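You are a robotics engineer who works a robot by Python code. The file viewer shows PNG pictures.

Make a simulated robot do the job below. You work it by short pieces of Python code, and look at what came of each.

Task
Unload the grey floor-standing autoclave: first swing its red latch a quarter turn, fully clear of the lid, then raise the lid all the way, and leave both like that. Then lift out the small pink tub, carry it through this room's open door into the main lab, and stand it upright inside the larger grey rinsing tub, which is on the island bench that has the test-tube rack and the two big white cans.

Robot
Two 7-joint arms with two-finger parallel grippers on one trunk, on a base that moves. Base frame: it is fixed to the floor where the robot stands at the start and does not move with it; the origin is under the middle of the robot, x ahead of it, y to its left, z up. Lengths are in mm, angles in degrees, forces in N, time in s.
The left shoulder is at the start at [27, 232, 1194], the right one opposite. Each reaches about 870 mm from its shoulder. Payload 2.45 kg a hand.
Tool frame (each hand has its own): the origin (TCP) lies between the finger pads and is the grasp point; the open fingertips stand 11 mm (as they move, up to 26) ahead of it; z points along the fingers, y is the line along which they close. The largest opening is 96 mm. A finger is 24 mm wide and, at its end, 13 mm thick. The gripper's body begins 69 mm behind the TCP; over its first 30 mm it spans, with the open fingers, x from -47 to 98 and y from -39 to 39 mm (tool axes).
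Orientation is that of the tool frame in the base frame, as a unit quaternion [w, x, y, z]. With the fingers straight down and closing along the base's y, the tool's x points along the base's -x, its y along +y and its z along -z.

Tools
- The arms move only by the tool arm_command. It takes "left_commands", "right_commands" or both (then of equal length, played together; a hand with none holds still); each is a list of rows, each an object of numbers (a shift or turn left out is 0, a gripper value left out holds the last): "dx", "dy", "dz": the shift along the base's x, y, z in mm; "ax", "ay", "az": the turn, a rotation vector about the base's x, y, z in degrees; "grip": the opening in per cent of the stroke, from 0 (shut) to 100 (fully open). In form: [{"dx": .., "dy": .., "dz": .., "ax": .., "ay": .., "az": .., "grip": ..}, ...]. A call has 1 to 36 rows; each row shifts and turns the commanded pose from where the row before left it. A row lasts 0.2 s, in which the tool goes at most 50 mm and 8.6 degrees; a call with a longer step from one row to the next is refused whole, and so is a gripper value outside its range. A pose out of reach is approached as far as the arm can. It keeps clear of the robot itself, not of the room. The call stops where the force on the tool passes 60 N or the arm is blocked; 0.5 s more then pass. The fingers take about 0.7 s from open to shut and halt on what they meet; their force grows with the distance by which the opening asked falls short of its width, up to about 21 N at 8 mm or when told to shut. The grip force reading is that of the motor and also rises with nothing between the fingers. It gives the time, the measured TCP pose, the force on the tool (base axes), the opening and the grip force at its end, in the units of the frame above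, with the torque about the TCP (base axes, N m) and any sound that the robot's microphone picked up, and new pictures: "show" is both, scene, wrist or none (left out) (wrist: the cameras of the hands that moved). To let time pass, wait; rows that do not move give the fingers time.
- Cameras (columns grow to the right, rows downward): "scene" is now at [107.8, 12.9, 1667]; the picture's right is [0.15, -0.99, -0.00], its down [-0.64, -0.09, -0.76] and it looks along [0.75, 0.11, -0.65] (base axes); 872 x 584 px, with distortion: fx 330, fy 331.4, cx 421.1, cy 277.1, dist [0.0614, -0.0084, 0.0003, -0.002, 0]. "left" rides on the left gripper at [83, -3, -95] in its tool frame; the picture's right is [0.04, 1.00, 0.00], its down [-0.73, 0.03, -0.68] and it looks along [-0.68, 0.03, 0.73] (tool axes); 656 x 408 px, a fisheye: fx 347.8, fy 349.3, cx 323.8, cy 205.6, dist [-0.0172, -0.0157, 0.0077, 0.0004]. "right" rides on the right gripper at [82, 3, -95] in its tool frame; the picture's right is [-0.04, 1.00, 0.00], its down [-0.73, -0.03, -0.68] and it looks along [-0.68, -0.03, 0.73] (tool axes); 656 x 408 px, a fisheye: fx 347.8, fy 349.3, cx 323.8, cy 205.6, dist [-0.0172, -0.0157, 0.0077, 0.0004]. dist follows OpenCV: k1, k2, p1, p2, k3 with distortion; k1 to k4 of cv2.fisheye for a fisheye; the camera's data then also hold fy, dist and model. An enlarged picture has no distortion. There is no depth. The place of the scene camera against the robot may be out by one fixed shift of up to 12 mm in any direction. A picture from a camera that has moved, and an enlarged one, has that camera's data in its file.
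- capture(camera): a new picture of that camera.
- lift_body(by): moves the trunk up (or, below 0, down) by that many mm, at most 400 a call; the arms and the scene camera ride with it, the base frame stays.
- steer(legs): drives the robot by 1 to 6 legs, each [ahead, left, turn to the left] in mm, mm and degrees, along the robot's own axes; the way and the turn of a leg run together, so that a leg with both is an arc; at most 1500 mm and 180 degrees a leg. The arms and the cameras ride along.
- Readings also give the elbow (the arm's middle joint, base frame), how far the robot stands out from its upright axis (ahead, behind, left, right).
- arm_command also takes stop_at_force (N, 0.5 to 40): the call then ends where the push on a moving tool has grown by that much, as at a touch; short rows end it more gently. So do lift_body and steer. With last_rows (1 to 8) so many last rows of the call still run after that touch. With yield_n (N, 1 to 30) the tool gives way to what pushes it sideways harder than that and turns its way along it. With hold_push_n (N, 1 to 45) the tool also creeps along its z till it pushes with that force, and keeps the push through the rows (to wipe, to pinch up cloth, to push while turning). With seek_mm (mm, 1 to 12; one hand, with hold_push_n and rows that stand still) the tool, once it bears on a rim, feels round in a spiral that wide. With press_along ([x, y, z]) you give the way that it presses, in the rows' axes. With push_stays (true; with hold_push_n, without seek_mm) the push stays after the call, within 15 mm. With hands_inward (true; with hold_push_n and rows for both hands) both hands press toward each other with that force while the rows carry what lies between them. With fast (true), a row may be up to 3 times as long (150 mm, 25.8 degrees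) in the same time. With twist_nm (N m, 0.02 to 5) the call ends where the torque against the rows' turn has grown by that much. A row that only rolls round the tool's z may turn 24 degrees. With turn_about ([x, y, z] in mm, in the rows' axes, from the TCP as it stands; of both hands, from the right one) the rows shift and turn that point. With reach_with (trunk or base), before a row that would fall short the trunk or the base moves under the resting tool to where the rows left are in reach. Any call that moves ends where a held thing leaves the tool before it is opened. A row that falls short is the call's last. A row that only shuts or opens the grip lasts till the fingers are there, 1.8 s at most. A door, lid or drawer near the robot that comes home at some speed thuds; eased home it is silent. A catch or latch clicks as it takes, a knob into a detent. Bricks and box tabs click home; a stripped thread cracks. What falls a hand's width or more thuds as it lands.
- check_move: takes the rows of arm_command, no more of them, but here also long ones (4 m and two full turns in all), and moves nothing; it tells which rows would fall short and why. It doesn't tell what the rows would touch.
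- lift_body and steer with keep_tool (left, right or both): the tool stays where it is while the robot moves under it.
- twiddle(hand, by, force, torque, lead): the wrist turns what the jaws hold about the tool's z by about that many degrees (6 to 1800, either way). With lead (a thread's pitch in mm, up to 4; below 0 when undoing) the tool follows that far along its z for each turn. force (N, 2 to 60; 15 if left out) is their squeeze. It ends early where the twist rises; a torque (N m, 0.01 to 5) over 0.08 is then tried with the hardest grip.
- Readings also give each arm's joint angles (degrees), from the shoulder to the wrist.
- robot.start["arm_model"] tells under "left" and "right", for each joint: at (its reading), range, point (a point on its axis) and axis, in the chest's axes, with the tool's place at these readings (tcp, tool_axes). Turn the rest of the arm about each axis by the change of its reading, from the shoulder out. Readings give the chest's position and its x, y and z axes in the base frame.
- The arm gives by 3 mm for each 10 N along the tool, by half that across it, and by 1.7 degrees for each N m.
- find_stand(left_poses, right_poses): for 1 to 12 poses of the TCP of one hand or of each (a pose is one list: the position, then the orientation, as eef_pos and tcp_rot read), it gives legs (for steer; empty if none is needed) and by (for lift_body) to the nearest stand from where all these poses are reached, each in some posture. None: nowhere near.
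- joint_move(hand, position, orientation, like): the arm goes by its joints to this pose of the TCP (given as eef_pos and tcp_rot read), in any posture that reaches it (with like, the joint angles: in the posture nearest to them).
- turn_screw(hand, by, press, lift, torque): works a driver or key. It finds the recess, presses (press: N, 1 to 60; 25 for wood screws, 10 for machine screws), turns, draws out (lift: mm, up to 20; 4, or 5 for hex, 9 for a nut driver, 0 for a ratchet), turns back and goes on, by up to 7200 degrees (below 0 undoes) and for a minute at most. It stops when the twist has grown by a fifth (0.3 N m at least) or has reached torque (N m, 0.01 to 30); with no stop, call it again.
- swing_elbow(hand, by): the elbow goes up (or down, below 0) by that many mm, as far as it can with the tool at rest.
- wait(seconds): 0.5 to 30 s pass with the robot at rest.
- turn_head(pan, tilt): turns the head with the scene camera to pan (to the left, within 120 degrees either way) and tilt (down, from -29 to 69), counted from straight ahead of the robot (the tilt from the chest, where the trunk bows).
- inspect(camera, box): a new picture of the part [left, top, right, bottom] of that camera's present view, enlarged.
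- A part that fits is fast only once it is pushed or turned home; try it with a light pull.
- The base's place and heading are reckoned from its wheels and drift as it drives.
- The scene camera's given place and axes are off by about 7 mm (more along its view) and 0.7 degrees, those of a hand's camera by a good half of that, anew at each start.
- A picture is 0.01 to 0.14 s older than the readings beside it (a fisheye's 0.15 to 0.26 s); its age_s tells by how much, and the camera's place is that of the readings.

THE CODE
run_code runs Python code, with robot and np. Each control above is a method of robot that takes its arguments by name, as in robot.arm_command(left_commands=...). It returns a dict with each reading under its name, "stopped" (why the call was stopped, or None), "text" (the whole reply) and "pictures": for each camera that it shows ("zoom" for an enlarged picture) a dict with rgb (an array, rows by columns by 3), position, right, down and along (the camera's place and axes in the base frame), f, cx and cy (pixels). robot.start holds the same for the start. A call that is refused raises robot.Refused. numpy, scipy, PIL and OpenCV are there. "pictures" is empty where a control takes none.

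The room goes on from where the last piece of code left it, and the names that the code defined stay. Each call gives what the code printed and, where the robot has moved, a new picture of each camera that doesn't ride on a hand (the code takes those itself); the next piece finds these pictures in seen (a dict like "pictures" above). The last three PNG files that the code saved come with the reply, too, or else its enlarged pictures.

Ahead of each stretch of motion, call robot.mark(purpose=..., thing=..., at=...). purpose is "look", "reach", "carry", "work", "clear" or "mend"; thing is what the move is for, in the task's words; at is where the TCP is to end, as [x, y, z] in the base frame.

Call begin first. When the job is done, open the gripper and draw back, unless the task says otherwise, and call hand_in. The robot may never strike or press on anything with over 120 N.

Request:
begin()

```text
The code runs in /workdir/runs/start0.
clock: 0.0
left_eef_pos: [488.3, 93.2, 1379.4]
left_tcp_rot: [0.0, 0.0, 1.0, 0.001]
left_force: [0.2, 0.4, 0.5]
left_moment: [0.01, -0.01, 0.0]
left_width: 96.1
left_grip_force: 0.1
left_joint angles: [138.1, 12.0, -102.0, 53.1, 128.2, -115.1, 44.9]
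left_elbow: [266.0, 278.5, 1434.0]
right_eef_pos: [473.9, -332.1, 1408.8]
right_tcp_rot: [0.0, -0.001, 1.0, 0.001]
right_force: [0.8, 0.4, -0.1]
right_moment: [0.01, 0.0, -0.02]
right_width: 95.9
right_grip_force: 0.1
right_joint angles: [154.5, 26.5, -138.8, 51.5, -41.7, 115.1, -168.2]
right_elbow: [192.9, -367.2, 1463.2]
trunk travel left (down, up): [-362.0, 205.0]
robot x, y, heading: [-0.4, -0.5, -0.1]
stands out: [543.0, 312.0, 350.0, 446.0]
chest position: [12.4, -0.9, 1194.0]
chest axes: [[0.9993, 0.0, -0.0385], [0.0, 1.0, 0.0012], [0.0385, -0.0012, 0.9993]]
head pan, tilt: [8.6, 40.0]
at 0 s; pictures: scene
```

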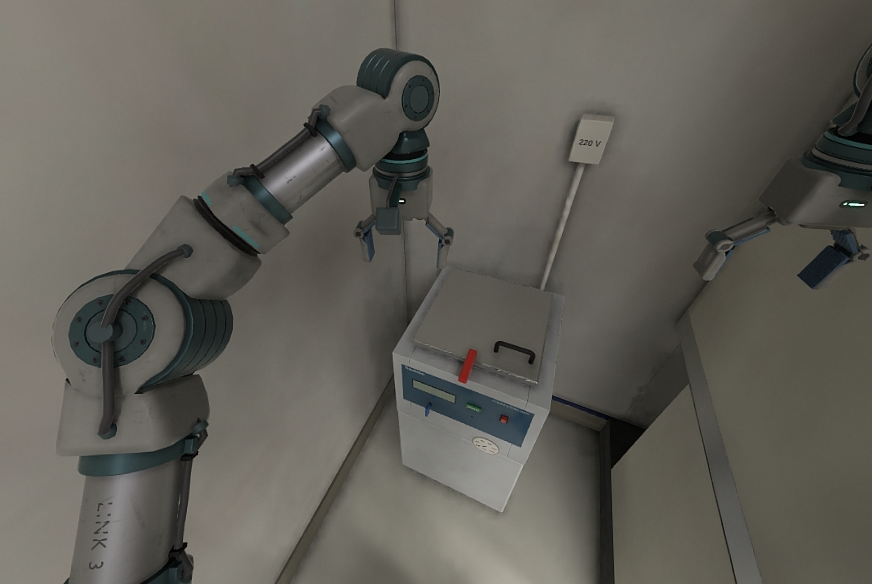

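```python
import json
for k,v in robot.start.items():
    if k not in('pictures','text'): print(k, v)
print({k:(v if k!='rgb' else v.shape) for k,v in robot.start['pictures']['scene'].items()})
r=robot.inspect(camera='scene', box=[380,250,600,470])
print({k:(v if k!='rgb' else v.shape) for k,v in r['pictures']['zoom'].items()})
from PIL import Image
def sv(p,n): Image.fromarray(p['rgb']).save(n)
sv(r['pictures']['zoom'],'z0.png')
L=robot.capture(camera='left');R=robot.capture(camera='right')
print(L['pictures'].keys())
sv(L['pictures']['left'],'l0.png');sv(R['pictures']['right'],'r0.png')
print({k:(v if k!='rgb' else v.shape) for k,v in L['pictures']['left'].items()})
```

```text
stopped None
clock 0.0
left_eef_pos [488.3, 93.2, 1379.4]
left_tcp_rot [0.0, 0.0, 1.0, 0.001]
left_force [0.2, 0.4, 0.5]
left_moment [0.01, -0.01, 0.0]
left_width 96.1
left_grip_force 0.1
left_joint angles [138.1, 12.0, -102.0, 53.1, 128.2, -115.1, 44.9]
left_elbow [266.0, 278.5, 1434.0]
right_eef_pos [473.9, -332.1, 1408.8]
right_tcp_rot [0.0, -0.001, 1.0, 0.001]
right_force [0.8, 0.4, -0.1]
right_moment [0.01, 0.0, -0.02]
right_width 95.9
right_grip_force 0.1
right_joint angles [154.5, 26.5, -138.8, 51.5, -41.7, 115.1, -168.2]
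right_elbow [192.9, -367.2, 1463.2]
trunk travel left (down, up) [-362.0, 205.0]
robot x, y, heading [-0.4, -0.5, -0.1]
stands out [543.0, 312.0, 350.0, 446.0]
chest position [12.4, -0.9, 1194.0]
chest axes [[0.9993, 0.0, -0.0385], [0.0, 1.0, 0.0012], [0.0385, -0.0012, 0.9993]]
head pan, tilt [8.6, 40.0]
arm_model {'left': {'at': [138.08, 12.03, -101.98, 53.09, 128.23, -115.07, 44.93], 'range': [[-66.0, 170.0], [-23.0, 147.0], [-147.0, 147.0], [2.0, 144.0], [-164.0, 164.0], [-115.0, 115.0], [-172.0, 172.0]], 'point': [[15.3, 162.8, 1.0], [15.3, 233.8, 0.9], [82.3, 255.4, 76.0], [247.4, 276.5, 251.9], [321.1, 234.3, 315.0], [455.4, 96.6, 412.1], [457.7, 96.5, 357.1]], 'axis': [[0.0, -1.0, 0.0012], [-0.7466, 0.0008, 0.6652], [-0.6506, -0.2093, -0.73], [0.7016, 0.2022, -0.6833], [-0.6231, 0.6392, -0.4507], [-0.7057, -0.708, -0.0284], [-0.0415, 0.0012, 0.9991]], 'slides': [False, False, False, False, False, False, False], 'tcp': [463.9, 96.4, 205.7], 'tool_axes': [[-0.9991, 0.0, -0.0415], [0.0001, 1.0, -0.0012], [0.0415, -0.0012, -0.9991]]}, 'right': {'at': [154.53, 26.47, -138.76, 51.54, -41.73, 115.09, -168.23], 'range': [[-66.0, 170.0], [-23.0, 147.0], [-147.0, 147.0], [2.0, 144.0], [-164.0, 164.0], [-115.0, 115.0], [-172.0, 172.0]], 'point': [[15.3, -160.0, 1.3], [15.3, -231.0, 1.4], [54.6, -276.8, 84.8], [170.8, -365.7, 277.8], [252.7, -368.6, 344.8], [439.7, -328.7, 444.0], [442.0, -328.7, 389.0]], 'axis': [[0.0, -1.0, 0.0012], [0.9045, -0.0005, -0.4265], [0.3818, -0.4447, 0.8102], [-0.4533, 0.6738, 0.5835], [0.8682, 0.1855, 0.4603], [-0.2039, 0.9789, -0.0099], [0.0416, -0.0014, -0.9991]], 'slides': [False, False, False, False, False, False, False], 'tcp': [448.3, -328.9, 237.6], 'tool_axes': [[-0.9991, -0.0001, -0.0416], [0.0, 1.0, -0.0014], [0.0416, -0.0014, -0.9991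]]}}
{'position': array([ 107.8,   12.9, 1667. ]), 'right': array([ 0.1489, -0.9888, -0.0017]), 'down': array([-0.6389, -0.0949, -0.7634]), 'along': array([ 0.7548,  0.1148, -0.6459]), 'f': 330.0, 'cx': 421.1, 'cy': 277.1, 'fy': 331.4, 'dist': array([ 0.0614, -0.0084,  0.0003, -0.002 ,  0.    ]), 'model': 'radial', 'age_s': 0.048, 'rgb': (584, 872, 3)}
{'position': array([ 107.8,   12.9, 1667. ]), 'right': array([ 0.1489, -0.9888, -0.0017]), 'down': array([-0.6389, -0.0949, -0.7634]), 'along': array([ 0.7548,  0.1148, -0.6459]), 'f': 895.2, 'cx': 252.3, 'cy': 72.9, 'age_s': 0.048, 'rgb': (583, 872, 3)}
dict_keys(['left'])
{'position': array([ 405.3,   90.3, 1473.4]), 'right': array([-0.0411,  0.9992,  0.0014]), 'down': array([0.7348, 0.0294, 0.6777]), 'along': array([ 0.677 ,  0.0289, -0.7354]), 'f': 347.8, 'cx': 323.8, 'cy': 205.6, 'fy': 349.3, 'dist': array([-0.0172, -0.0157,  0.0077,  0.0004]), 'model': 'fisheye', 'age_s': 0.18, 'rgb': (408, 656, 3)}
at 0 s; pictures: z0.png, l0.png, r0.png
```

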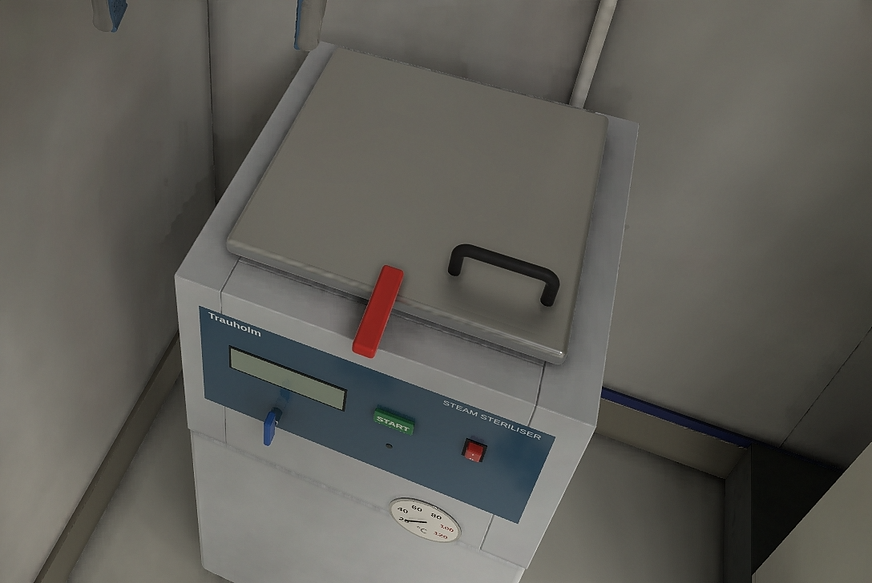

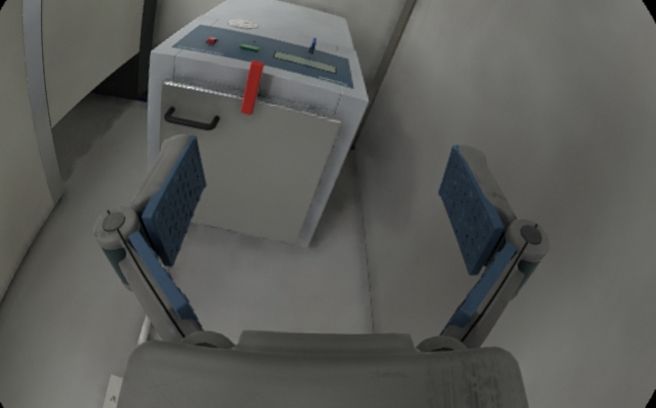

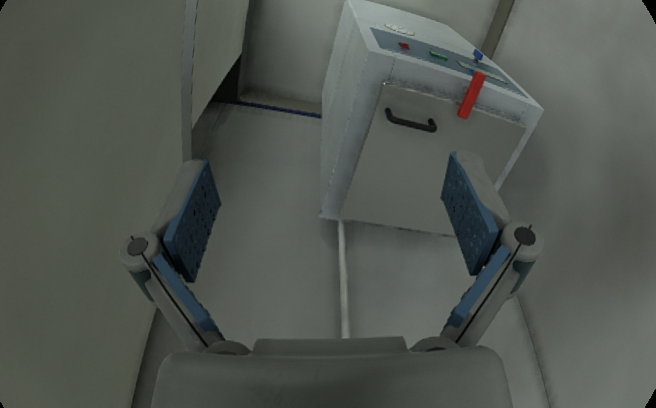

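```python
import cv2
from scipy.spatial.transform import Rotation as Rot
np.set_printoptions(precision=2,suppress=True)
def ray(p,u,v):
    fx=p['f'];fy=p.get('fy',fx)
    K=np.array([[fx,0,p['cx']],[0,fy,p['cy']],[0,0,1.]])
    pt=np.array([[[u,v]]],float)
    if 'dist' in p and p.get('model')=='fisheye':
        x,y=cv2.fisheye.undistortPoints(pt,K,np.array(p['dist'],float))[0,0]
    elif 'dist' in p:
        x,y=cv2.undistortPointsIter(pt,K,np.array(p['dist'],float),None,None,(3,100,1e-9))[0,0]
    else:
        x,y=(u-p['cx'])/fx,(v-p['cy'])/fy
    d=x*np.array(p['right'])+y*np.array(p['down'])+np.array(p['along'])
    return np.array(p['position'],float),d/np.linalg.norm(d)
def proj(p,X):
    X=np.atleast_2d(np.array(X,float))-p['position']
    c=np.stack([X@p['right'],X@p['down'],X@p['along']],1)
    fx=p['f'];fy=p.get('fy',fx)
    K=np.array([[fx,0,p['cx']],[0,fy,p['cy']],[0,0,1.]])
    if 'dist' in p and p.get('model')=='fisheye':
        return cv2.fisheye.projectPoints(c[None],np.zeros(3),np.zeros(3),K,np.array(p['dist'],float))[0][0]
    return cv2.projectPoints(c,np.zeros(3),np.zeros(3),K,np.array(p.get('dist',np.zeros(5)),float))[0][:,0]
def tri(*obs):
    A=np.zeros((3,3));b=np.zeros(3);rs=[ray(*o) for o in obs]
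    for o,d in rs:
        M=np.eye(3)-np.outer(d,d);A+=M;b+=M@o
    X=np.linalg.solve(A,b)
    return X,[round(float(np.linalg.norm(np.cross(X-o,d))),1) for o,d in rs]
def onz(p,u,v,z):
    o,d=ray(p,u,v);return o+d*(z-o[2])/d[2]
def zoom(cam,box,n):
    p=robot.inspect(camera=cam,box=box)['pictures']['zoom'];sv(p,n);return p
zs=zoom('scene',[400,300,550,400],'zs.png')
zl=zoom('left',[140,30,380,180],'zl.png')
zr=zoom('right',[340,30,560,168],'zr.png')
for p in (zs,zl,zr): print(p['rgb'].shape,p['f'])
```

```text
(583, 872, 3) 1930.1
(656, 656, 3) 781.5
(656, 656, 3) 739.0
at 0 s; pictures: zs.png, zl.png, zr.png
```

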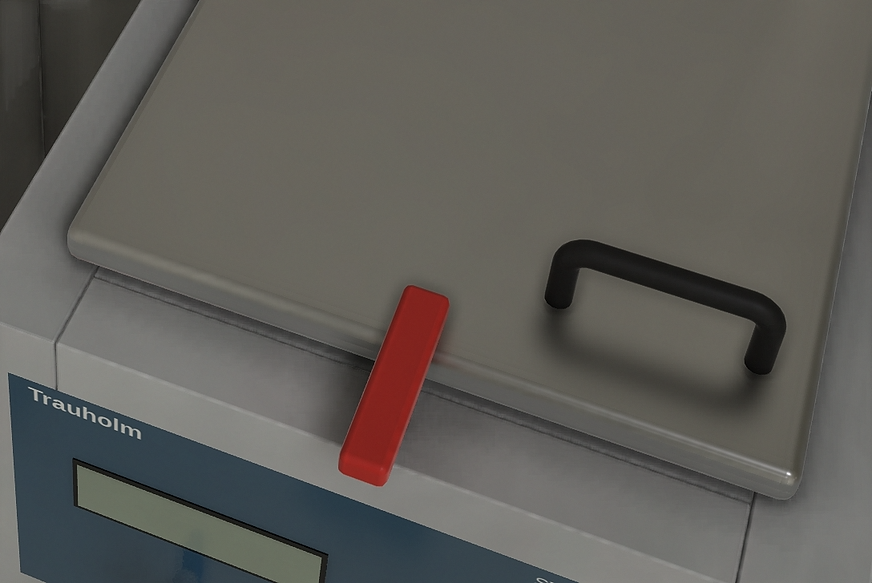

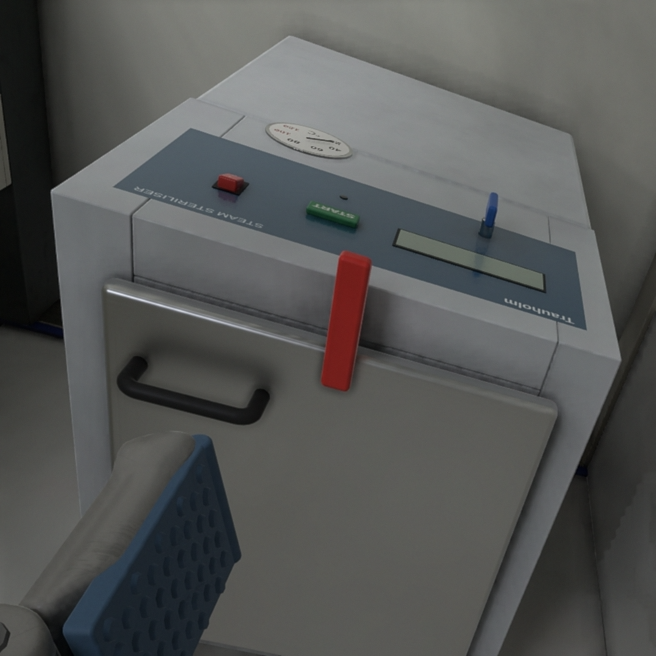

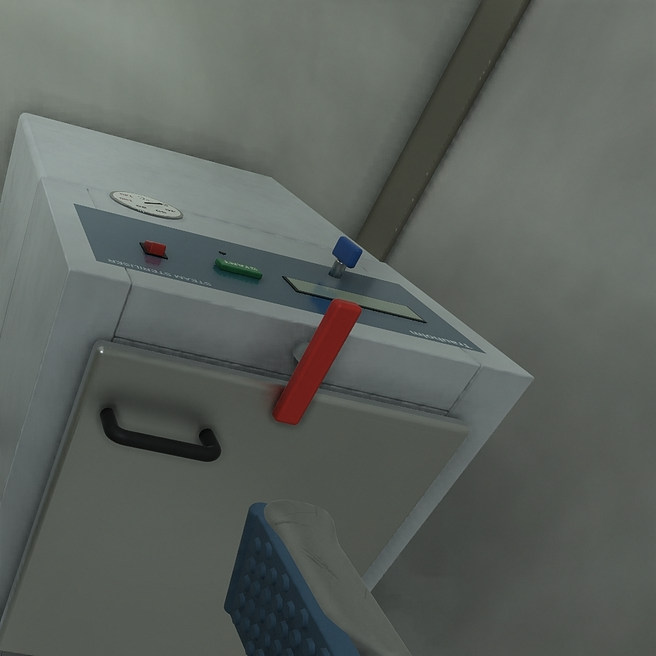

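```python
z0=r['pictures']['zoom'];l0=L['pictures']['left'];r0=R['pictures']['right'];s0=robot.start['pictures']['scene']
P={}
P['l_fl']=tri((zs,407,286),(zl,349,390),(zr,298,424))
P['l_fr']=tri((zs,449,298),(zl,321,385),(zr,277,420))
P['l_nl']=tri((zs,340,455),(zl,370,262),(zr,360,308))
P['l_nr']=tri((zs,385,469),(zl,340,256),(zr,335,302))
P['h_l']=tri((zs,558,301),(zl,262,395),(zr,206,434))
P['h_r']=tri((zs,758,366),(zl,140,362),(zr,107,412))
P['h_tl']=tri((zs,572,252),(zl,250,416),(zr,212,455))
P['h_tr']=tri((zs,770,312),(zl,126,385),(zr,114,434))
P['b_fl']=tri((z0,175,275),(zl,621,360),(zr,533,377))
P['b_fr']=tri((z0,594,427),(zl,52,191),(zr,70,269))
P['b_br']=tri((z0,639,124),(r0,319,217))
P['b_bl']=tri((z0,322,42),(l0,309,247))
P['lid_fr']=tri((zs,797,478),(zl,105,287),(zr,97,348))
P['lid_fl']=tri((zs,70,232),(zl,557,408),(zr,468,428))
P['lid_br']=tri((z0,607,117),(r0,340,219))
P['lid_bl']=tri((z0,336,48),(l0,299,240))
P['floor_fr']=tri((s0,502,512),(zl,291,36),(zr,22,113))
for k,v in P.items(): print(k,v)
zr2=zoom('right',[440,60,500,130],'zr2.png')
zs2=zoom('scene',[430,250,580,320],'zs2.png')
zl2=zoom('left',[180,180,340,280],'zl2.png')
```

```text
l_fl (array([726.16, -35.54, 880.36]), [2.0, 6.6, 4.8])
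l_fr (array([720.39, -56.88, 882.88]), [1.4, 5.7, 4.4])
l_nl (array([623.88,  -9.55, 878.42]), [3.1, 7.6, 4.7])
l_nr (array([619.64, -31.04, 877.86]), [3.4, 6.6, 3.6])
h_l (array([ 741.59, -113.16,  864.4 ]), [1.2, 5.9, 4.9])
h_r (array([ 715.58, -209.32,  864.41]), [1.9, 6.0, 4.4])
h_tl (array([ 743.61, -115.25,  899.48]), [2.2, 7.3, 5.1])
h_tr (array([ 717.82, -207.76,  902.4 ]), [2.8, 7.0, 4.3])
b_fl (array([711.02, 193.91, 837.15]), [2.5, 6.4, 4.0])
b_fr (array([ 594.34, -247.71,  839.93]), [1.2, 6.4, 5.7])
b_br (array([1047.22, -368.19,  839.26]), [0.6, 0.6])
b_bl (array([1208.44,   74.97,  794.73]), [7.3, 7.3])
lid_fr (array([ 657.03, -222.27,  859.  ]), [2.8, 6.7, 4.2])
lid_fl (array([749.81, 140.02, 858.13]), [4.1, 8.3, 4.4])
lid_br (array([1017.83, -313.28,  875.12]), [3.1, 3.1])
lid_bl (array([1063.83,   49.57,  898.26]), [9.5, 9.5])
floor_fr (array([ 597.58, -243.18,   30.03]), [5.0, 9.1, 8.0])
at 0 s; pictures: zr2.png, zs2.png, zl2.png
```

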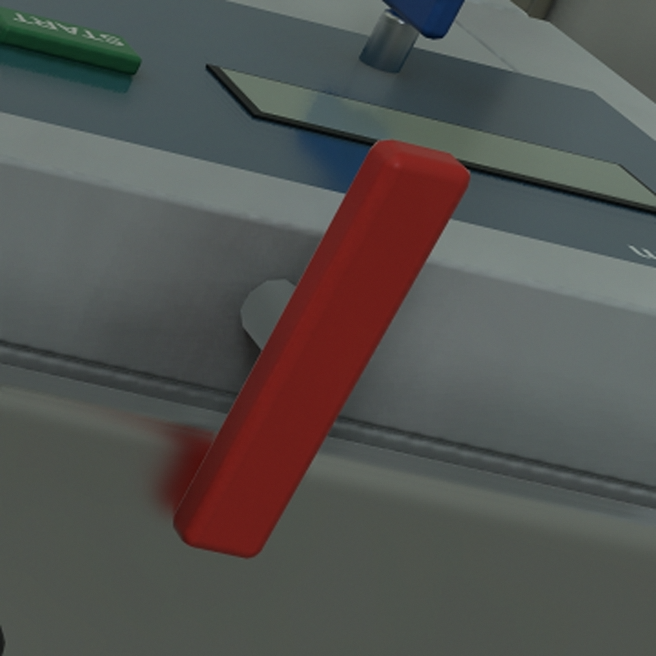

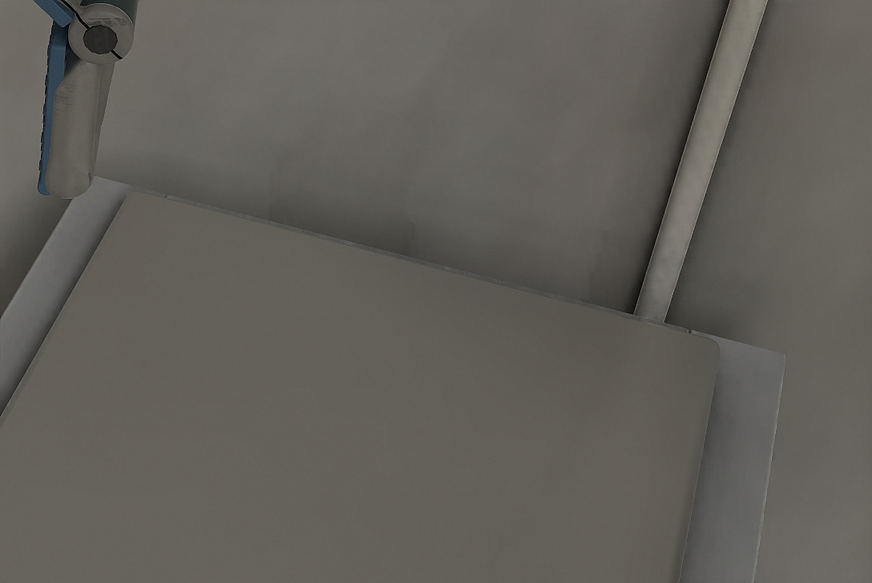

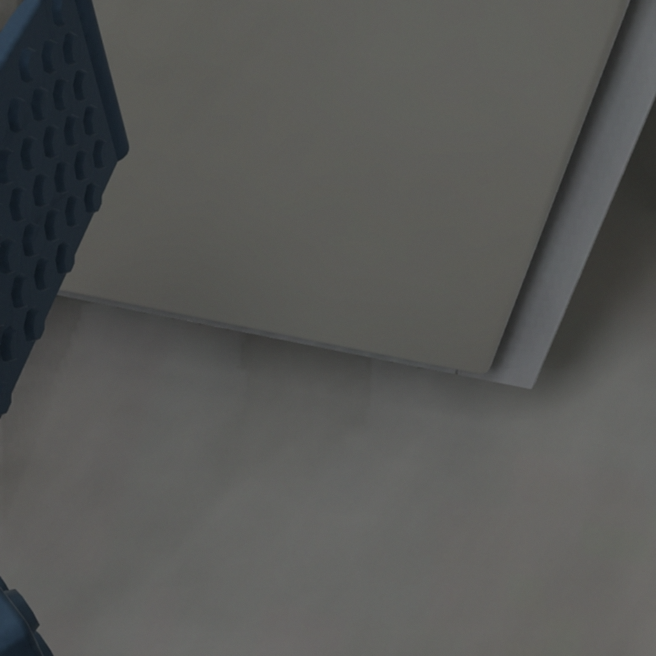

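```python
robot.mark(purpose='look',thing="this room's open door",at=[473.9,-332.1,1408.8])
a=robot.turn_head(pan=-100,tilt=30); sA=a['pictures']['scene']; sv(sA,'sA.png')
a=robot.turn_head(pan=110,tilt=30); sB=a['pictures']['scene']; sv(sB,'sB.png')
print(a['text'])
```

```text
clock: 5.7
left_eef_pos: [488.4, 93.0, 1379.1]
left_tcp_rot: [0.0, 0.0, 1.0, 0.001]
left_force: [0.1, -0.1, 0.2]
left_moment: [0.02, 0.0, 0.0]
left_width: 96.1
left_grip_force: 0.0
left_joint angles: [138.0, 12.0, -102.0, 53.0, 128.2, -115.1, 44.9]
left_elbow: [270.4, 272.6, 1435.8]
right_eef_pos: [474.1, -332.5, 1408.6]
right_tcp_rot: [-0.001, -0.001, 1.0, 0.001]
right_force: [-0.6, -0.6, 0.8]
right_moment: [0.0, -0.01, -0.07]
right_width: 95.9
right_grip_force: 0.0
right_joint angles: [154.4, 26.5, -138.7, 51.4, -41.7, 115.2, -168.3]
right_elbow: [193.8, -367.5, 1463.3]
trunk travel left (down, up): [-362.0, 205.0]
robot x, y, heading: [-0.4, -0.5, -0.1]
stands out: [543.0, 312.0, 349.0, 446.0]
chest position: [12.4, -0.9, 1194.0]
chest axes: [[0.9993, 0.0, -0.0385], [0.0, 1.0, 0.0011], [0.0385, -0.0011, 0.9993]]
head pan, tilt: [110.0, 30.0]
at 6 s; pictures: scene, sA.png, sB.png
```

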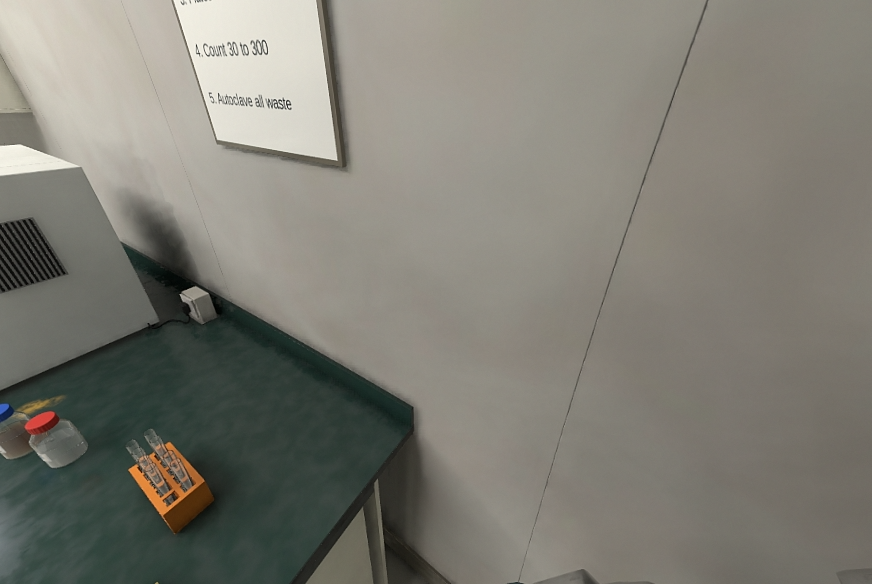

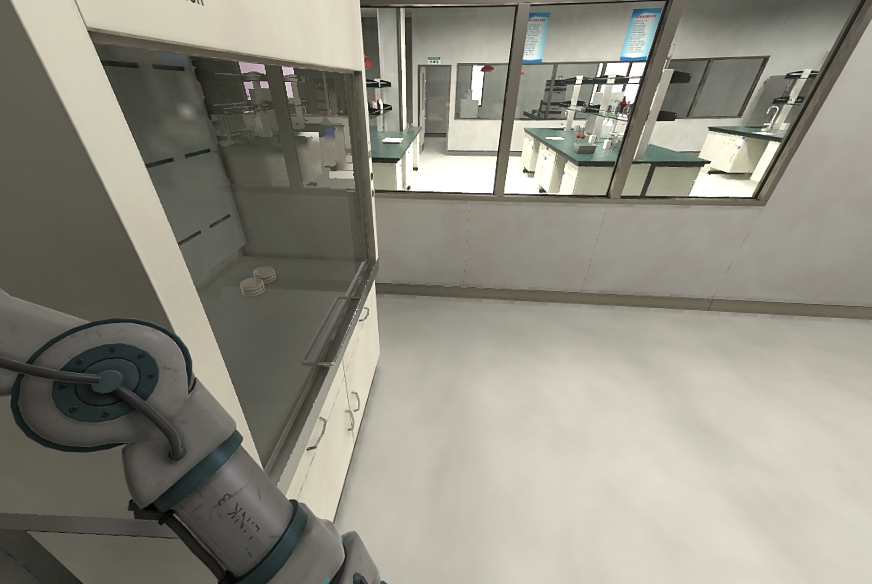

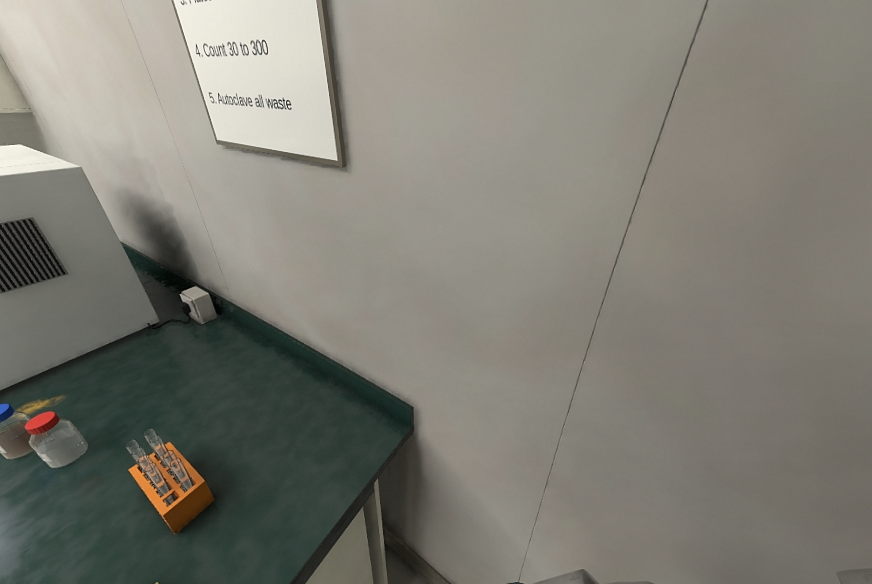

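```python
TH=np.radians(-14.8)
U=np.array([np.cos(TH),np.sin(TH),0]);V=np.array([-np.sin(TH),np.cos(TH),0]);Z=np.array([0,0,1.])
RM=np.stack([U,V,Z],1)
toR=lambda X:np.array(X)@RM
toB=lambda X:RM@np.array(X,float)
for k,v in P.items(): print(k,toR(v[0]))
print('left wall',toR(onz(s0,291,583,0)),toR(onz(s0,390,398,0)))
print('back wall',toR(onz(s0,552,412,0)),toR(onz(s0,598,431,0)))
print('hood side',toR(onz(s0,603,583,0)))
print('hood front',toR(onz(sA,380,360,0)),toR(onz(sA,336,520,0)))
print('window wall',toR(onz(sA,380,294,0)),toR(onz(sA,868,319,0)))
for z in(800,850,900):print('bench',toR(onz(sB,413,427,z)),toR(onz(sB,292,583,z)))
for z in(858,863,868):print('lid back',toR(onz(zs2,130,192,z)),toR(onz(zs2,719,342,z)),toR(onz(zl2,492,372,z)))
print('body back',toR(onz(zs2,786,355,838)),toR(onz(zl2,532,388,838)))
print('post',toR(onz(zr2,270,312,838)), toR(onz(zr2,430,163,880)),toR(onz(zr2,222,548,880)))
```

```text
l_fl [711.15 151.13 880.36]
l_fr [711.02 129.03 882.88]
l_nl [605.62 150.14 878.42]
l_nr [607.01 128.27 877.86]
h_l [745.89  80.03 864.4 ]
h_r [745.31 -19.58 864.41]
h_tl [748.38  78.52 899.48]
h_tr [747.08 -17.5  902.4 ]
b_fl [637.9  369.1  837.15]
b_fr [637.9  -87.67 839.93]
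b_br [1106.53  -88.47  839.26]
b_bl [1149.2   381.18  794.73]
lid_fr [692.01 -47.06 859.  ]
lid_fl [689.17 326.92 858.13]
lid_br [1064.09  -42.89  875.12]
lid_bl [1015.87  319.67  898.26]
floor_fr [639.88 -82.46  30.03]
left wall [140.57 575.63   0.  ] [912.88 577.36   0.  ]
back wall [1182.81 -234.54   -0.  ] [1175.11 -450.9     0.  ]
hood side [ 593.66 -469.04    0.  ]
hood front [  449.15 -1821.48    -0.  ] [ 450.74 -845.66    0.  ]
window wall [  614.59 -2665.17     0.  ] [-3356.74 -2681.51     0.  ]
bench [-442.45  603.25  800.  ] [-441.89  186.87  800.  ]
bench [-420.46  574.21  850.  ] [-419.92  181.34  850.  ]
bench [-398.46  545.18  900.  ] [-397.96  175.81  900.  ]
lid back [1077.09  330.64  858.  ] [1080.24  -47.2   858.  ] [1064.02  331.86  858.  ]
lid back [1071.06  328.84  863.  ] [1074.19  -46.66  863.  ] [1058.37  330.71  863.  ]
lid back [1065.03  327.05  868.  ] [1068.13  -46.12  868.  ] [1052.72  329.57  868.  ]
body back [1108.6   -88.83  838.  ] [1095.27  368.94  838.  ]
post [665.87 143.45 838.  ] [610.19 140.19 880.  ] [716.6  142.17 880.  ]
at 6 s; pictures: none, as the robot has not moved
```

```python
def quat(Rm):
    q=Rot.from_matrix(Rm).as_quat();return [float(q[3]),float(q[0]),float(q[1]),float(q[2])]
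def qR(q): return Rot.from_quat([q[1],q[2],q[3],q[0]]).as_matrix()
def frame(z,x):
    z=np.array(z,float);z/=np.linalg.norm(z);x=np.array(x,float);x=x-z*(x@z);x/=np.linalg.norm(x)
    return np.stack([x,np.cross(z,x),z],1)
def pose(p,Rm): return [float(t) for t in p]+quat(Rm)
Rd=frame(-Z,-U)
lp=[pose(toB([663,140,892]),Rd),pose(toB([663,140,892]),frame(-Z,V)),pose(toB([663,140,892]),frame(-Z,-V)),pose(toB([1070,220,1150]),frame(U,Z))]
rp=[pose(toB([747,30,905]),frame(-Z+U,-V)),pose(toB([1000,30,1170]),frame(-Z+0.3*U,-V))]
print(robot.find_stand(left_poses=lp,right_poses=rp))
print(robot.check_move(left_commands=[dict(dx=0,dy=0,dz=-480)]))
print(toR(tri((s0,612,468),(r0,240,52),(l0,143,3))[0]), toR(tri((s0,690,385),(r0,192,128),(l0,52,127))[0]),toR(tri((s0,679,322),(l0,63,195))[0]))
print('wall box',toR(tri((s0,542,290),(r0,340,220))[0]))
zl3=zoom('left',[0,60,160,260],'zl3.png');zr3=zoom('right',[130,20,330,200],'zr3.png')
```

```text
{'stopped': None, 'text': 'legs: [[375.0, -150.0, 0.0]]\nby: 100.0', 'legs': [[375.0, -150.0, 0.0]], 'by': 100.0, 'pictures': {}}
{'stopped': None, 'text': 'every row is in reach', 'every row is in reach': '', 'pictures': {}}
[ 726.08 -347.25  493.89] [ 931.56 -457.05  772.04] [1198.02 -467.58  775.22]
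wall box [1156.9   -14.06  792.9 ]
at 6 s; pictures: scene, zl3.png, zr3.png
```

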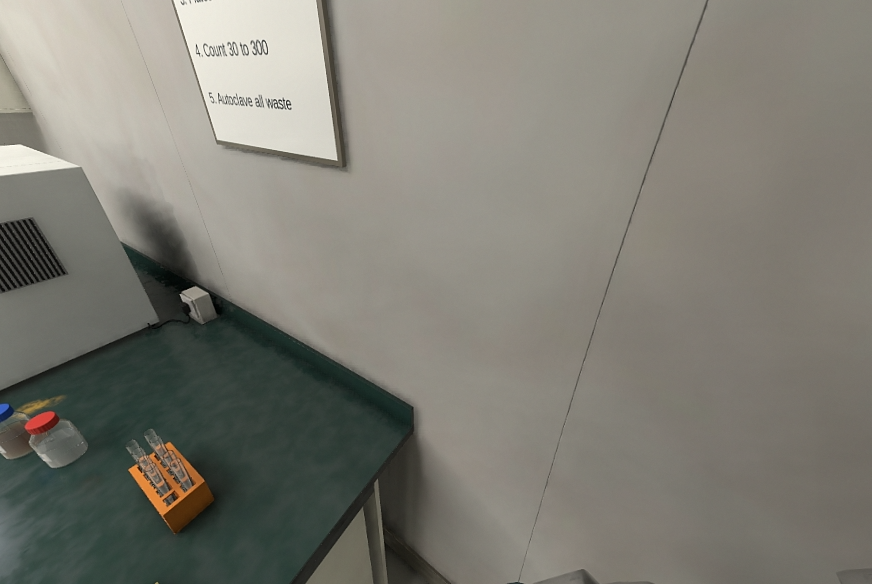

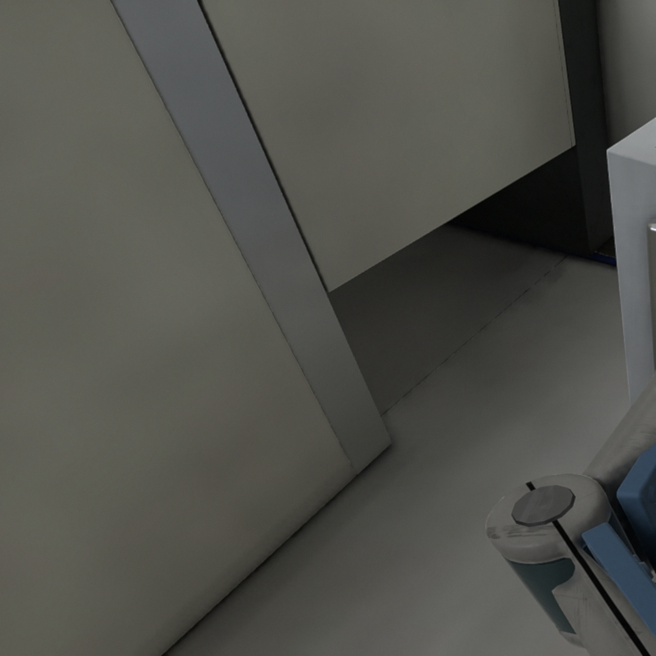

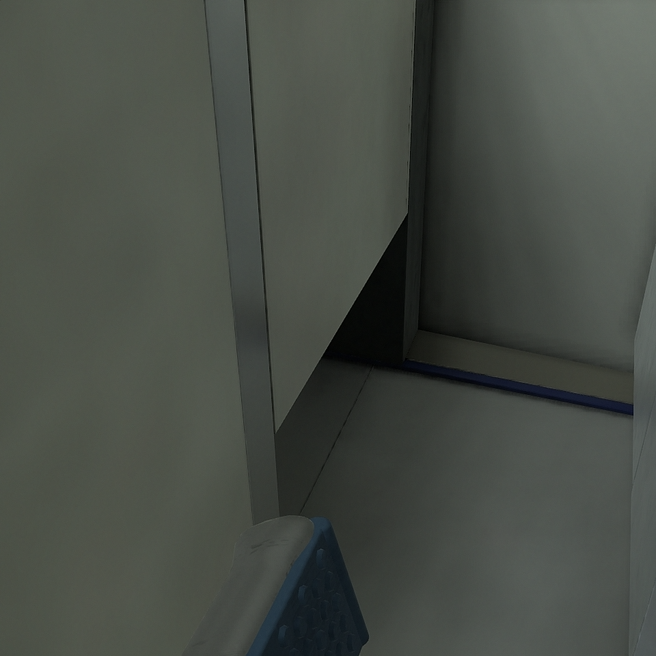

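```python
from scipy.optimize import least_squares
AM=robot.start['arm_model']
def fk(h,q):
    m=AM[h];Rc=np.eye(3);t=np.zeros(3);pts=[]
    for i in range(7):
        p=np.array(m['point'][i]);ax=np.array(m['axis'][i]);ax=ax/np.linalg.norm(ax)
        pts.append(Rc@p+t)
        Ri=Rot.from_rotvec(ax*np.radians(q[i]-m['at'][i])).as_matrix()
        t=Rc@(p-Ri@p)+t;Rc=Rc@Ri
    return Rc@np.array(m['tcp'])+t,Rc@np.array(m['tool_axes']).T,np.array(pts)
def ik(h,p,Rm,q0,chest,w=0.03,margin=2):
    cp,cR=chest;pc=cR.T@(np.array(p)-cp);Rc=cR.T@Rm
    rg=np.array(AM[h]['range']);lo=rg[:,0]+margin;hi=rg[:,1]-margin
    q0=np.clip(q0,lo+1e-3,hi-1e-3)
    def f(q):
        a,b,_=fk(h,q);return np.r_[a-pc,np.degrees(Rot.from_matrix(b@Rc.T).as_rotvec())*3,w*(q-q0)]
    s=least_squares(f,q0,bounds=(lo,hi),max_nfev=60)
    pts=fk(h,s.x)[2]@cR.T+cp
    return s.x,np.linalg.norm(s.fun[:6]),pts
def chest_of(a): return np.array(a['chest position']),np.array(a['chest axes']).T
c0=chest_of(robot.start)
def chest_at(u,v,dz=0,hd=-14.8):
    Rz=Rot.from_euler('z',hd,degrees=True).as_matrix()
    return toB([u,v,0])+Rz@c0[0]+[0,0,dz],Rz@c0[1]
def simpath(h,q,ch,targets,n=6):
    a,b,_=fk(h,q);p=ch[0]+ch[1]@a;Rm=ch[1]@b
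    for (p1,R1) in targets:
        rv=Rot.from_matrix(R1@Rm.T).as_rotvec();me=0
        for s in np.linspace(0,1,n+1)[1:]:
            q,e,pts=ik(h,p+(p1-p)*s,Rot.from_rotvec(rv*s).as_matrix()@Rm,q,ch);me=max(me,e)
        print(h,toR(p1).round(),'q',q.round(),'err %.1f max %.1f'%(e,me),'elb',toR(pts[3]).round())
        p,Rm=p1,R1
    return q
for h in('left','right'):
    pts=np.array(AM[h]['point']);print(np.linalg.norm(pts[3]-pts[1]),np.linalg.norm(pts[5]-pts[3]),np.linalg.norm(AM[h]['tcp']-pts[5]))
ch=chest_at(250,70)
ql=np.array(robot.start['left_joint angles']);qr=np.array(robot.start['right_joint angles'])
q=simpath('left',ql,ch,[(toB([663,140,892]),Rd)])
simpath('left',q,ch,[(toB([663,140,892]),frame(-Z,V)),(toB([800,220,1050]),frame(U,V)),(toB([1060,220,1150]),frame(U,V))])
simpath('left',q,ch,[(toB([663,140,892]),frame(-Z,-V)),(toB([800,220,1050]),frame(U,-V)),(toB([1060,220,1150]),frame(U,-V))])
def hpos(th,hu=1070,hz=850,b=(747,901)):
    t=np.radians(th);du=b[0]-hu;dz=b[1]-hz
    return np.array([hu+du*np.cos(t)+dz*np.sin(t),30,hz-du*np.sin(t)+dz*np.cos(t)])
def tz(pitch): return U*np.cos(np.radians(pitch))-Z*np.sin(np.radians(pitch))
for sx in(1,-1):
    simpath('right',qr,ch,[(toB(hpos(t)),frame(tz(pp),sx*V)) for t,pp in((0,45),(20,50),(40,55),(60,70),(75,80))])
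```

```text
344.5209717854633 318.26411987530105 206.57504689579528
344.55957394912133 318.2744884529704 206.57918578598378
left [663. 140. 892.] q [ 106.   22. -123.  110.   94.  -59.   83.] err 0.0 max 0.0 elb [ 600.  408. 1258.]
left [663. 140. 892.] q [ 105.   23. -122.  110.   93.  -61.   -7.] err 0.0 max 0.0 elb [ 600.  412. 1251.]
left [ 800.  220. 1050.] q [ 106.   32. -136.  126.  -11.  -92.   38.] err 0.0 max 0.0 elb [ 575.  468. 1248.]
left [1060.  220. 1150.] q [ 107.   18. -129.   67.    2.  -44.   35.] err 0.0 max 0.0 elb [ 605.  384. 1264.]
left [663. 140. 892.] q [ 117.   13. -137.  110.  105.  -45.  170.] err 0.1 max 0.1 elb [ 594.  361. 1317.]
left [ 800.  220. 1050.] q [ 48.  43. -67. 126. -29. -74. 170.] err 0.0 max 50.1 elb [ 480.  515. 1013.]
left [1060.  220. 1150.] q [ 74.  21. -64.  67. -11. -41. 164.] err 0.0 max 0.0 elb [ 595.  401. 1104.]
right [747.  30. 901.] q [ 104.   13. -130.  116. -143.   70.   35.] err 0.0 max 0.1 elb [ 614. -218. 1246.]
right [ 784.   30. 1008.] q [ 117.   18. -123.  112. -120.   63.   16.] err 0.0 max 0.0 elb [ 589. -242. 1320.]
right [ 855.   30. 1097.] q [ 120.   17. -116.   92.  -99.   62.  -12.] err 0.0 max 0.0 elb [ 581. -237. 1341.]
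right [ 953.   30. 1155.] q [ 111.   -3. -106.   31.  -77.   81.  -57.] err 0.0 max 0.0 elb [ 604. -115. 1295.]
right [1036.   30. 1175.] q [ 107.  -10. -106.   11.  -74.   75.  -70.] err 68.5 max 68.5 elb [ 602.  -76. 1275.]
right [747.  30. 901.] q [ 114.    3. -141.  116. -140.   61. -132.] err 0.0 max 0.0 elb [ 606. -163. 1300.]
right [ 784.   30. 1008.] q [ 129.    8. -137.  112. -116.   48. -155.] err 0.0 max 0.0 elb [ 566. -188. 1382.]
right [ 855.   30. 1097.] q [ 139.    2. -145.   99.  -95.   34. -170.] err 25.2 max 25.2 elb [ 529. -156. 1431.]
right [ 953.   30. 1155.] q [ 135.    2. -145.   85.  -95.   32. -170.] err 101.0 max 101.0 elb [ 547. -158. 1410.]
right [1036.   30. 1175.] q [ 128.    1. -145.   71.  -96.   28. -170.] err 154.1 max 154.1 elb [ 571. -151. 1375.]
at 6 s; pictures: none, as the robot has not moved
```

```python
robot.mark(purpose='look',thing="autoclave",at=[488.3,93.2,1379.4])
st=robot.turn_head(pan=5,tilt=52); s1=st['pictures']['scene']
```

```text
at 8 s; pictures: scene
```

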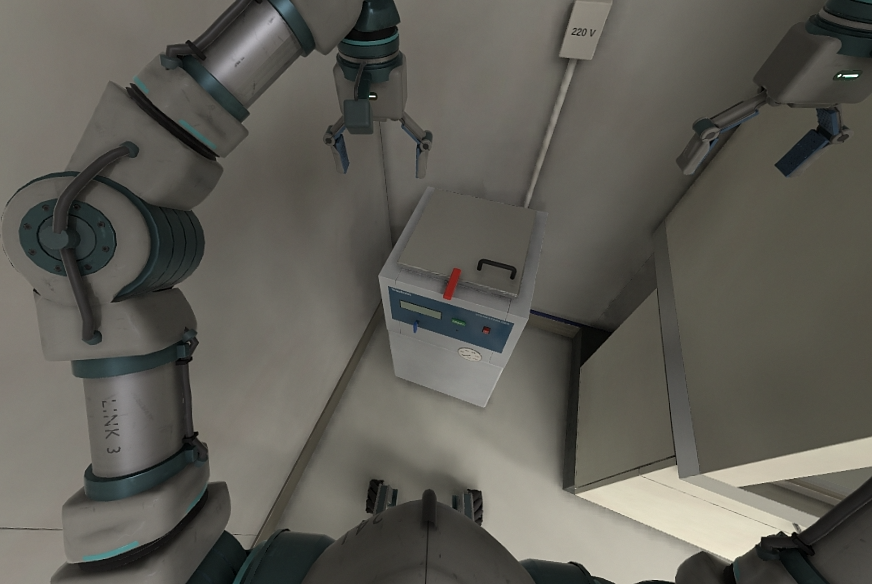

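```python
print(onz(s1,370,480,80),onz(s1,482,491,80))
def leg_to(st,x,y,hd):
    x0,y0,h0=st['robot x, y, heading'];dh=(hd-h0+180)%360-180
    t=np.radians(dh);a=np.radians(h0)+t/2
    d=np.array([x-x0,y-y0]);s=np.sinc(t/2/np.pi)
    return [float((d[0]*np.cos(a)+d[1]*np.sin(a))/s),float((-d[0]*np.sin(a)+d[1]*np.cos(a))/s),float(dh)]
g=toB([240,70,0])
lg=leg_to(st,g[0],g[1],-14.8);print(lg)
robot.mark(purpose='reach',thing="red latch",at=[float(t) for t in toB([663,140,892])])
st=robot.steer(legs=[lg]);print(st['text']);s2=st['pictures']['scene']
```

```text
[265.86 227.93  80.  ] [ 268.5  -218.67   80.  ]
[247.99448151096166, 39.3771406886181, -14.699999999999989]
clock: 9.6
left_eef_pos: [747.4, -33.5, 1375.8]
left_tcp_rot: [-0.004, 0.133, 0.991, 0.002]
left_force: [0.2, -1.5, 0.2]
left_moment: [0.0, 0.08, 0.02]
left_width: 96.1
left_grip_force: 0.0
left_joint angles: [138.2, 12.1, -101.9, 53.4, 128.4, -115.2, 45.2]
left_elbow: [577.7, 201.3, 1436.2]
right_eef_pos: [622.1, -440.0, 1410.0]
right_tcp_rot: [-0.002, 0.133, 0.991, 0.001]
right_force: [-0.2, 0.8, 0.0]
right_moment: [0.04, 0.09, -0.02]
right_width: 95.9
right_grip_force: 0.1
right_joint angles: [154.8, 26.7, -138.7, 51.9, -41.7, 115.2, -168.1]
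right_elbow: [334.4, -400.7, 1466.9]
trunk travel left (down, up): [-362.0, 205.0]
robot x, y, heading: [249.4, 4.0, -15.5]
stands out: [548.0, 305.0, 352.0, 445.0]
chest position: [263.8, 2.1, 1193.6]
chest axes: [[0.9637, -0.2635, -0.0432], [0.2638, 0.9646, -0.0001], [0.0417, -0.0113, 0.9991]]
head pan, tilt: [5.0, 52.0]
at 10 s; pictures: scene
```

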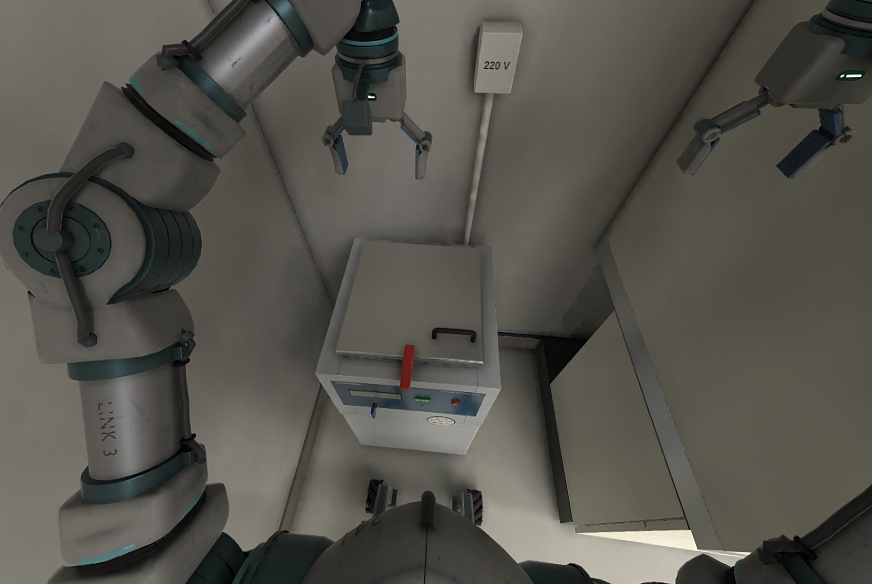

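```python
zs_b=zoom('scene',[380,310,510,400],'zs.png')
zr_b=zoom('right',[380,0,600,140],'zr.png')
zl_b=zoom('left',[200,0,400,120],'zl.png')
```

```text
at 10 s; pictures: zs.png, zr.png, zl.png
```

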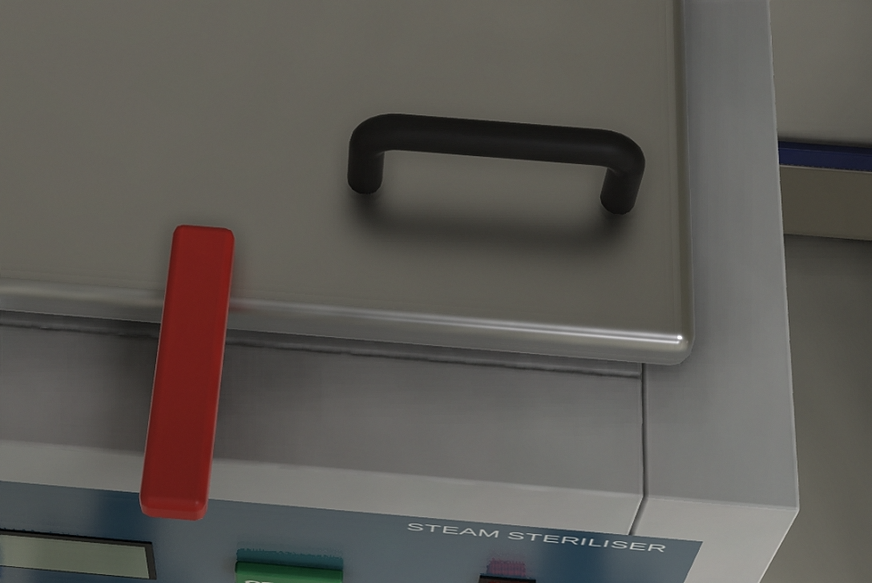

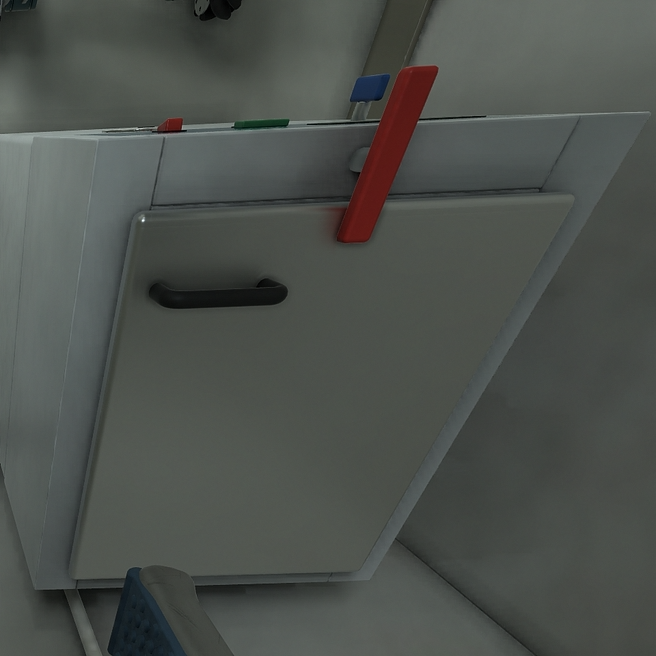

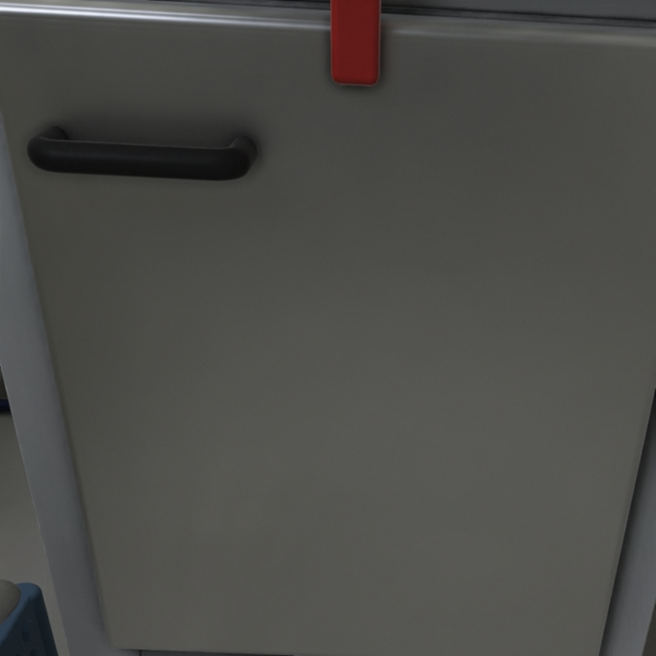

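```python
def T(*o):
    X,e=tri(*o);return toR(X).round(1),e
print('far',T((zs_b,204,227),(zr_b,354,241),(zl_b,356,85)))
print('near',T((zs_b,173,503),(zr_b,422,68)))
print('bfr',T((zs_b,799,510),(zr_b,34,137)))
def rows_for(h,st,targets,vmax=42,wmax=7.2,ease=True,start=None):
    # targets: list of (p,R,grip or None)
    if start is None: p=np.array(st[h+'_eef_pos']);Rm=qR(st[h+'_tcp_rot'])
    else: p,Rm=start
    g=GR[h];keys=[(p,Rm,g)];cost=[0]
    for p1,R1,g1 in targets:
        p1=np.array(p1,float);g1=keys[-1][2] if g1 is None else g1
        c=max(np.linalg.norm(p1-keys[-1][0])/vmax,np.degrees(Rot.from_matrix(R1@keys[-1][1].T).magnitude())/wmax,1e-3)
        keys.append((p1,R1,g1));cost.append(cost[-1]+c)
    return keys,np.array(cost)
def sample(keys,cost,n,ease=True):
    w=np.ones(n)
    if ease and n>=3: w[0]=w[-1]=0.5
    ss=np.cumsum(w)/w.sum()*cost[-1];rows=[];p,Rm,_=keys[0]
    for s in ss:
        i=min(max(np.searchsorted(cost,s-1e-9),1),len(keys)-1);f=(s-cost[i-1])/(cost[i]-cost[i-1])
        a,b=keys[i-1],keys[i]
        p1=a[0]+(b[0]-a[0])*f;R1=Rot.from_rotvec(Rot.from_matrix(b[1]@a[1].T).as_rotvec()*f).as_matrix()@a[1]
        d=p1-p;rv=np.degrees(Rot.from_matrix(R1@Rm.T).as_rotvec())
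        rows.append(dict(dx=float(d[0]),dy=float(d[1]),dz=float(d[2]),ax=float(rv[0]),ay=float(rv[1]),az=float(rv[2]),grip=float(b[2])))
        p,Rm=p1,R1
    return rows
GR={'left':100,'right':100}
def rep(a):
    print('stopped:',a['stopped'],'clock',a['clock'],'base',a['robot x, y, heading'],'chest',a['chest position'],'out',a['stands out'])
    for h in('left','right'):
        Rm=qR(a[h+'_tcp_rot'])
        print(h,'room',toR(a[h+'_eef_pos']).round(1),'z',toR(Rm[:,2]),'x',toR(Rm[:,0]),'F',toR(a[h+'_force']).round(1),'M',toR(a[h+'_moment']),'w',a[h+'_width'],a[h+'_grip_force'],'elb',toR(a[h+'_elbow']).round(),'q',a[h+'_joint angles'])
    known=set(robot.start.keys())
    for k in a:
        if k not in known: print(k,':',a[k])
def move(left=None,right=None,vmax=42,wmax=7.2,check=False,extra=0,**kw):
    global st
    pl={h:rows_for(h,st,t,vmax,wmax) for h,t in(('left',left),('right',right)) if t}
    c=max(v[1][-1] for v in pl.values());n=int(np.ceil(c));n=n+1 if n>=2 else n
    args={h+'_commands':sample(*v,n)+[{'dx':0.}]*extra for h,v in pl.items()}
    if check: print(n,robot.check_move(**args)['text']);return
    a=robot.arm_command(**args,**kw);st=a
    for h in pl: GR[h]=pl[h][0][-1][2]
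    rep(a);return a
robot.mark(purpose='reach',thing="red latch",at=[float(t) for t in toB([663,140,892])])
move(left=[(toB([661,140,960]),Rd,55)])
l1=robot.capture(camera='left')['pictures']['left'];sv(l1,'l1.png')
zl_c=zoom('left',[200,0,440,240],'zl.png')
```

```text
far (array([717.9, 134. , 871.5]), [3.7, 7.3, 4.9])
near (array([613.4, 139.4, 862.1]), [4.8, 4.8])
bfr (array([ 654.8, -123.9,  746.9]), [14.7, 14.7])
stopped: None clock 13.1 base [249.4, 4.0, -15.5] chest [258.0, 1.6, 1193.0] out [522.0, 305.0, 427.0, 445.0]
left room [654.1 140.5 963.5] z [ 0.01  0.   -1.  ] x [-1.    0.   -0.01] F [-0.5  0.5 -0.4] M [ 0.01  0.   -0.01] w 52.7 0.1 elb [ 573.  421. 1303.] q [114.2, 25.3, -119.6, 113.2, 101.5, -64.7, 80.6]
right room [ 708.4 -267.1 1409.7] z [-0.  0. -1.] x [-1.    0.01  0.  ] F [ 0.   0.2 -0.2] M [0.01 0.   0.02] w 95.9 0.0 elb [ 428. -300. 1464.] q [154.4, 26.5, -138.7, 51.4, -41.7, 115.2, -168.3]
left joints allow a turn about the tool's z of : [250.0, -110.0]
at 13 s; pictures: scene, l1.png, zl.png
```

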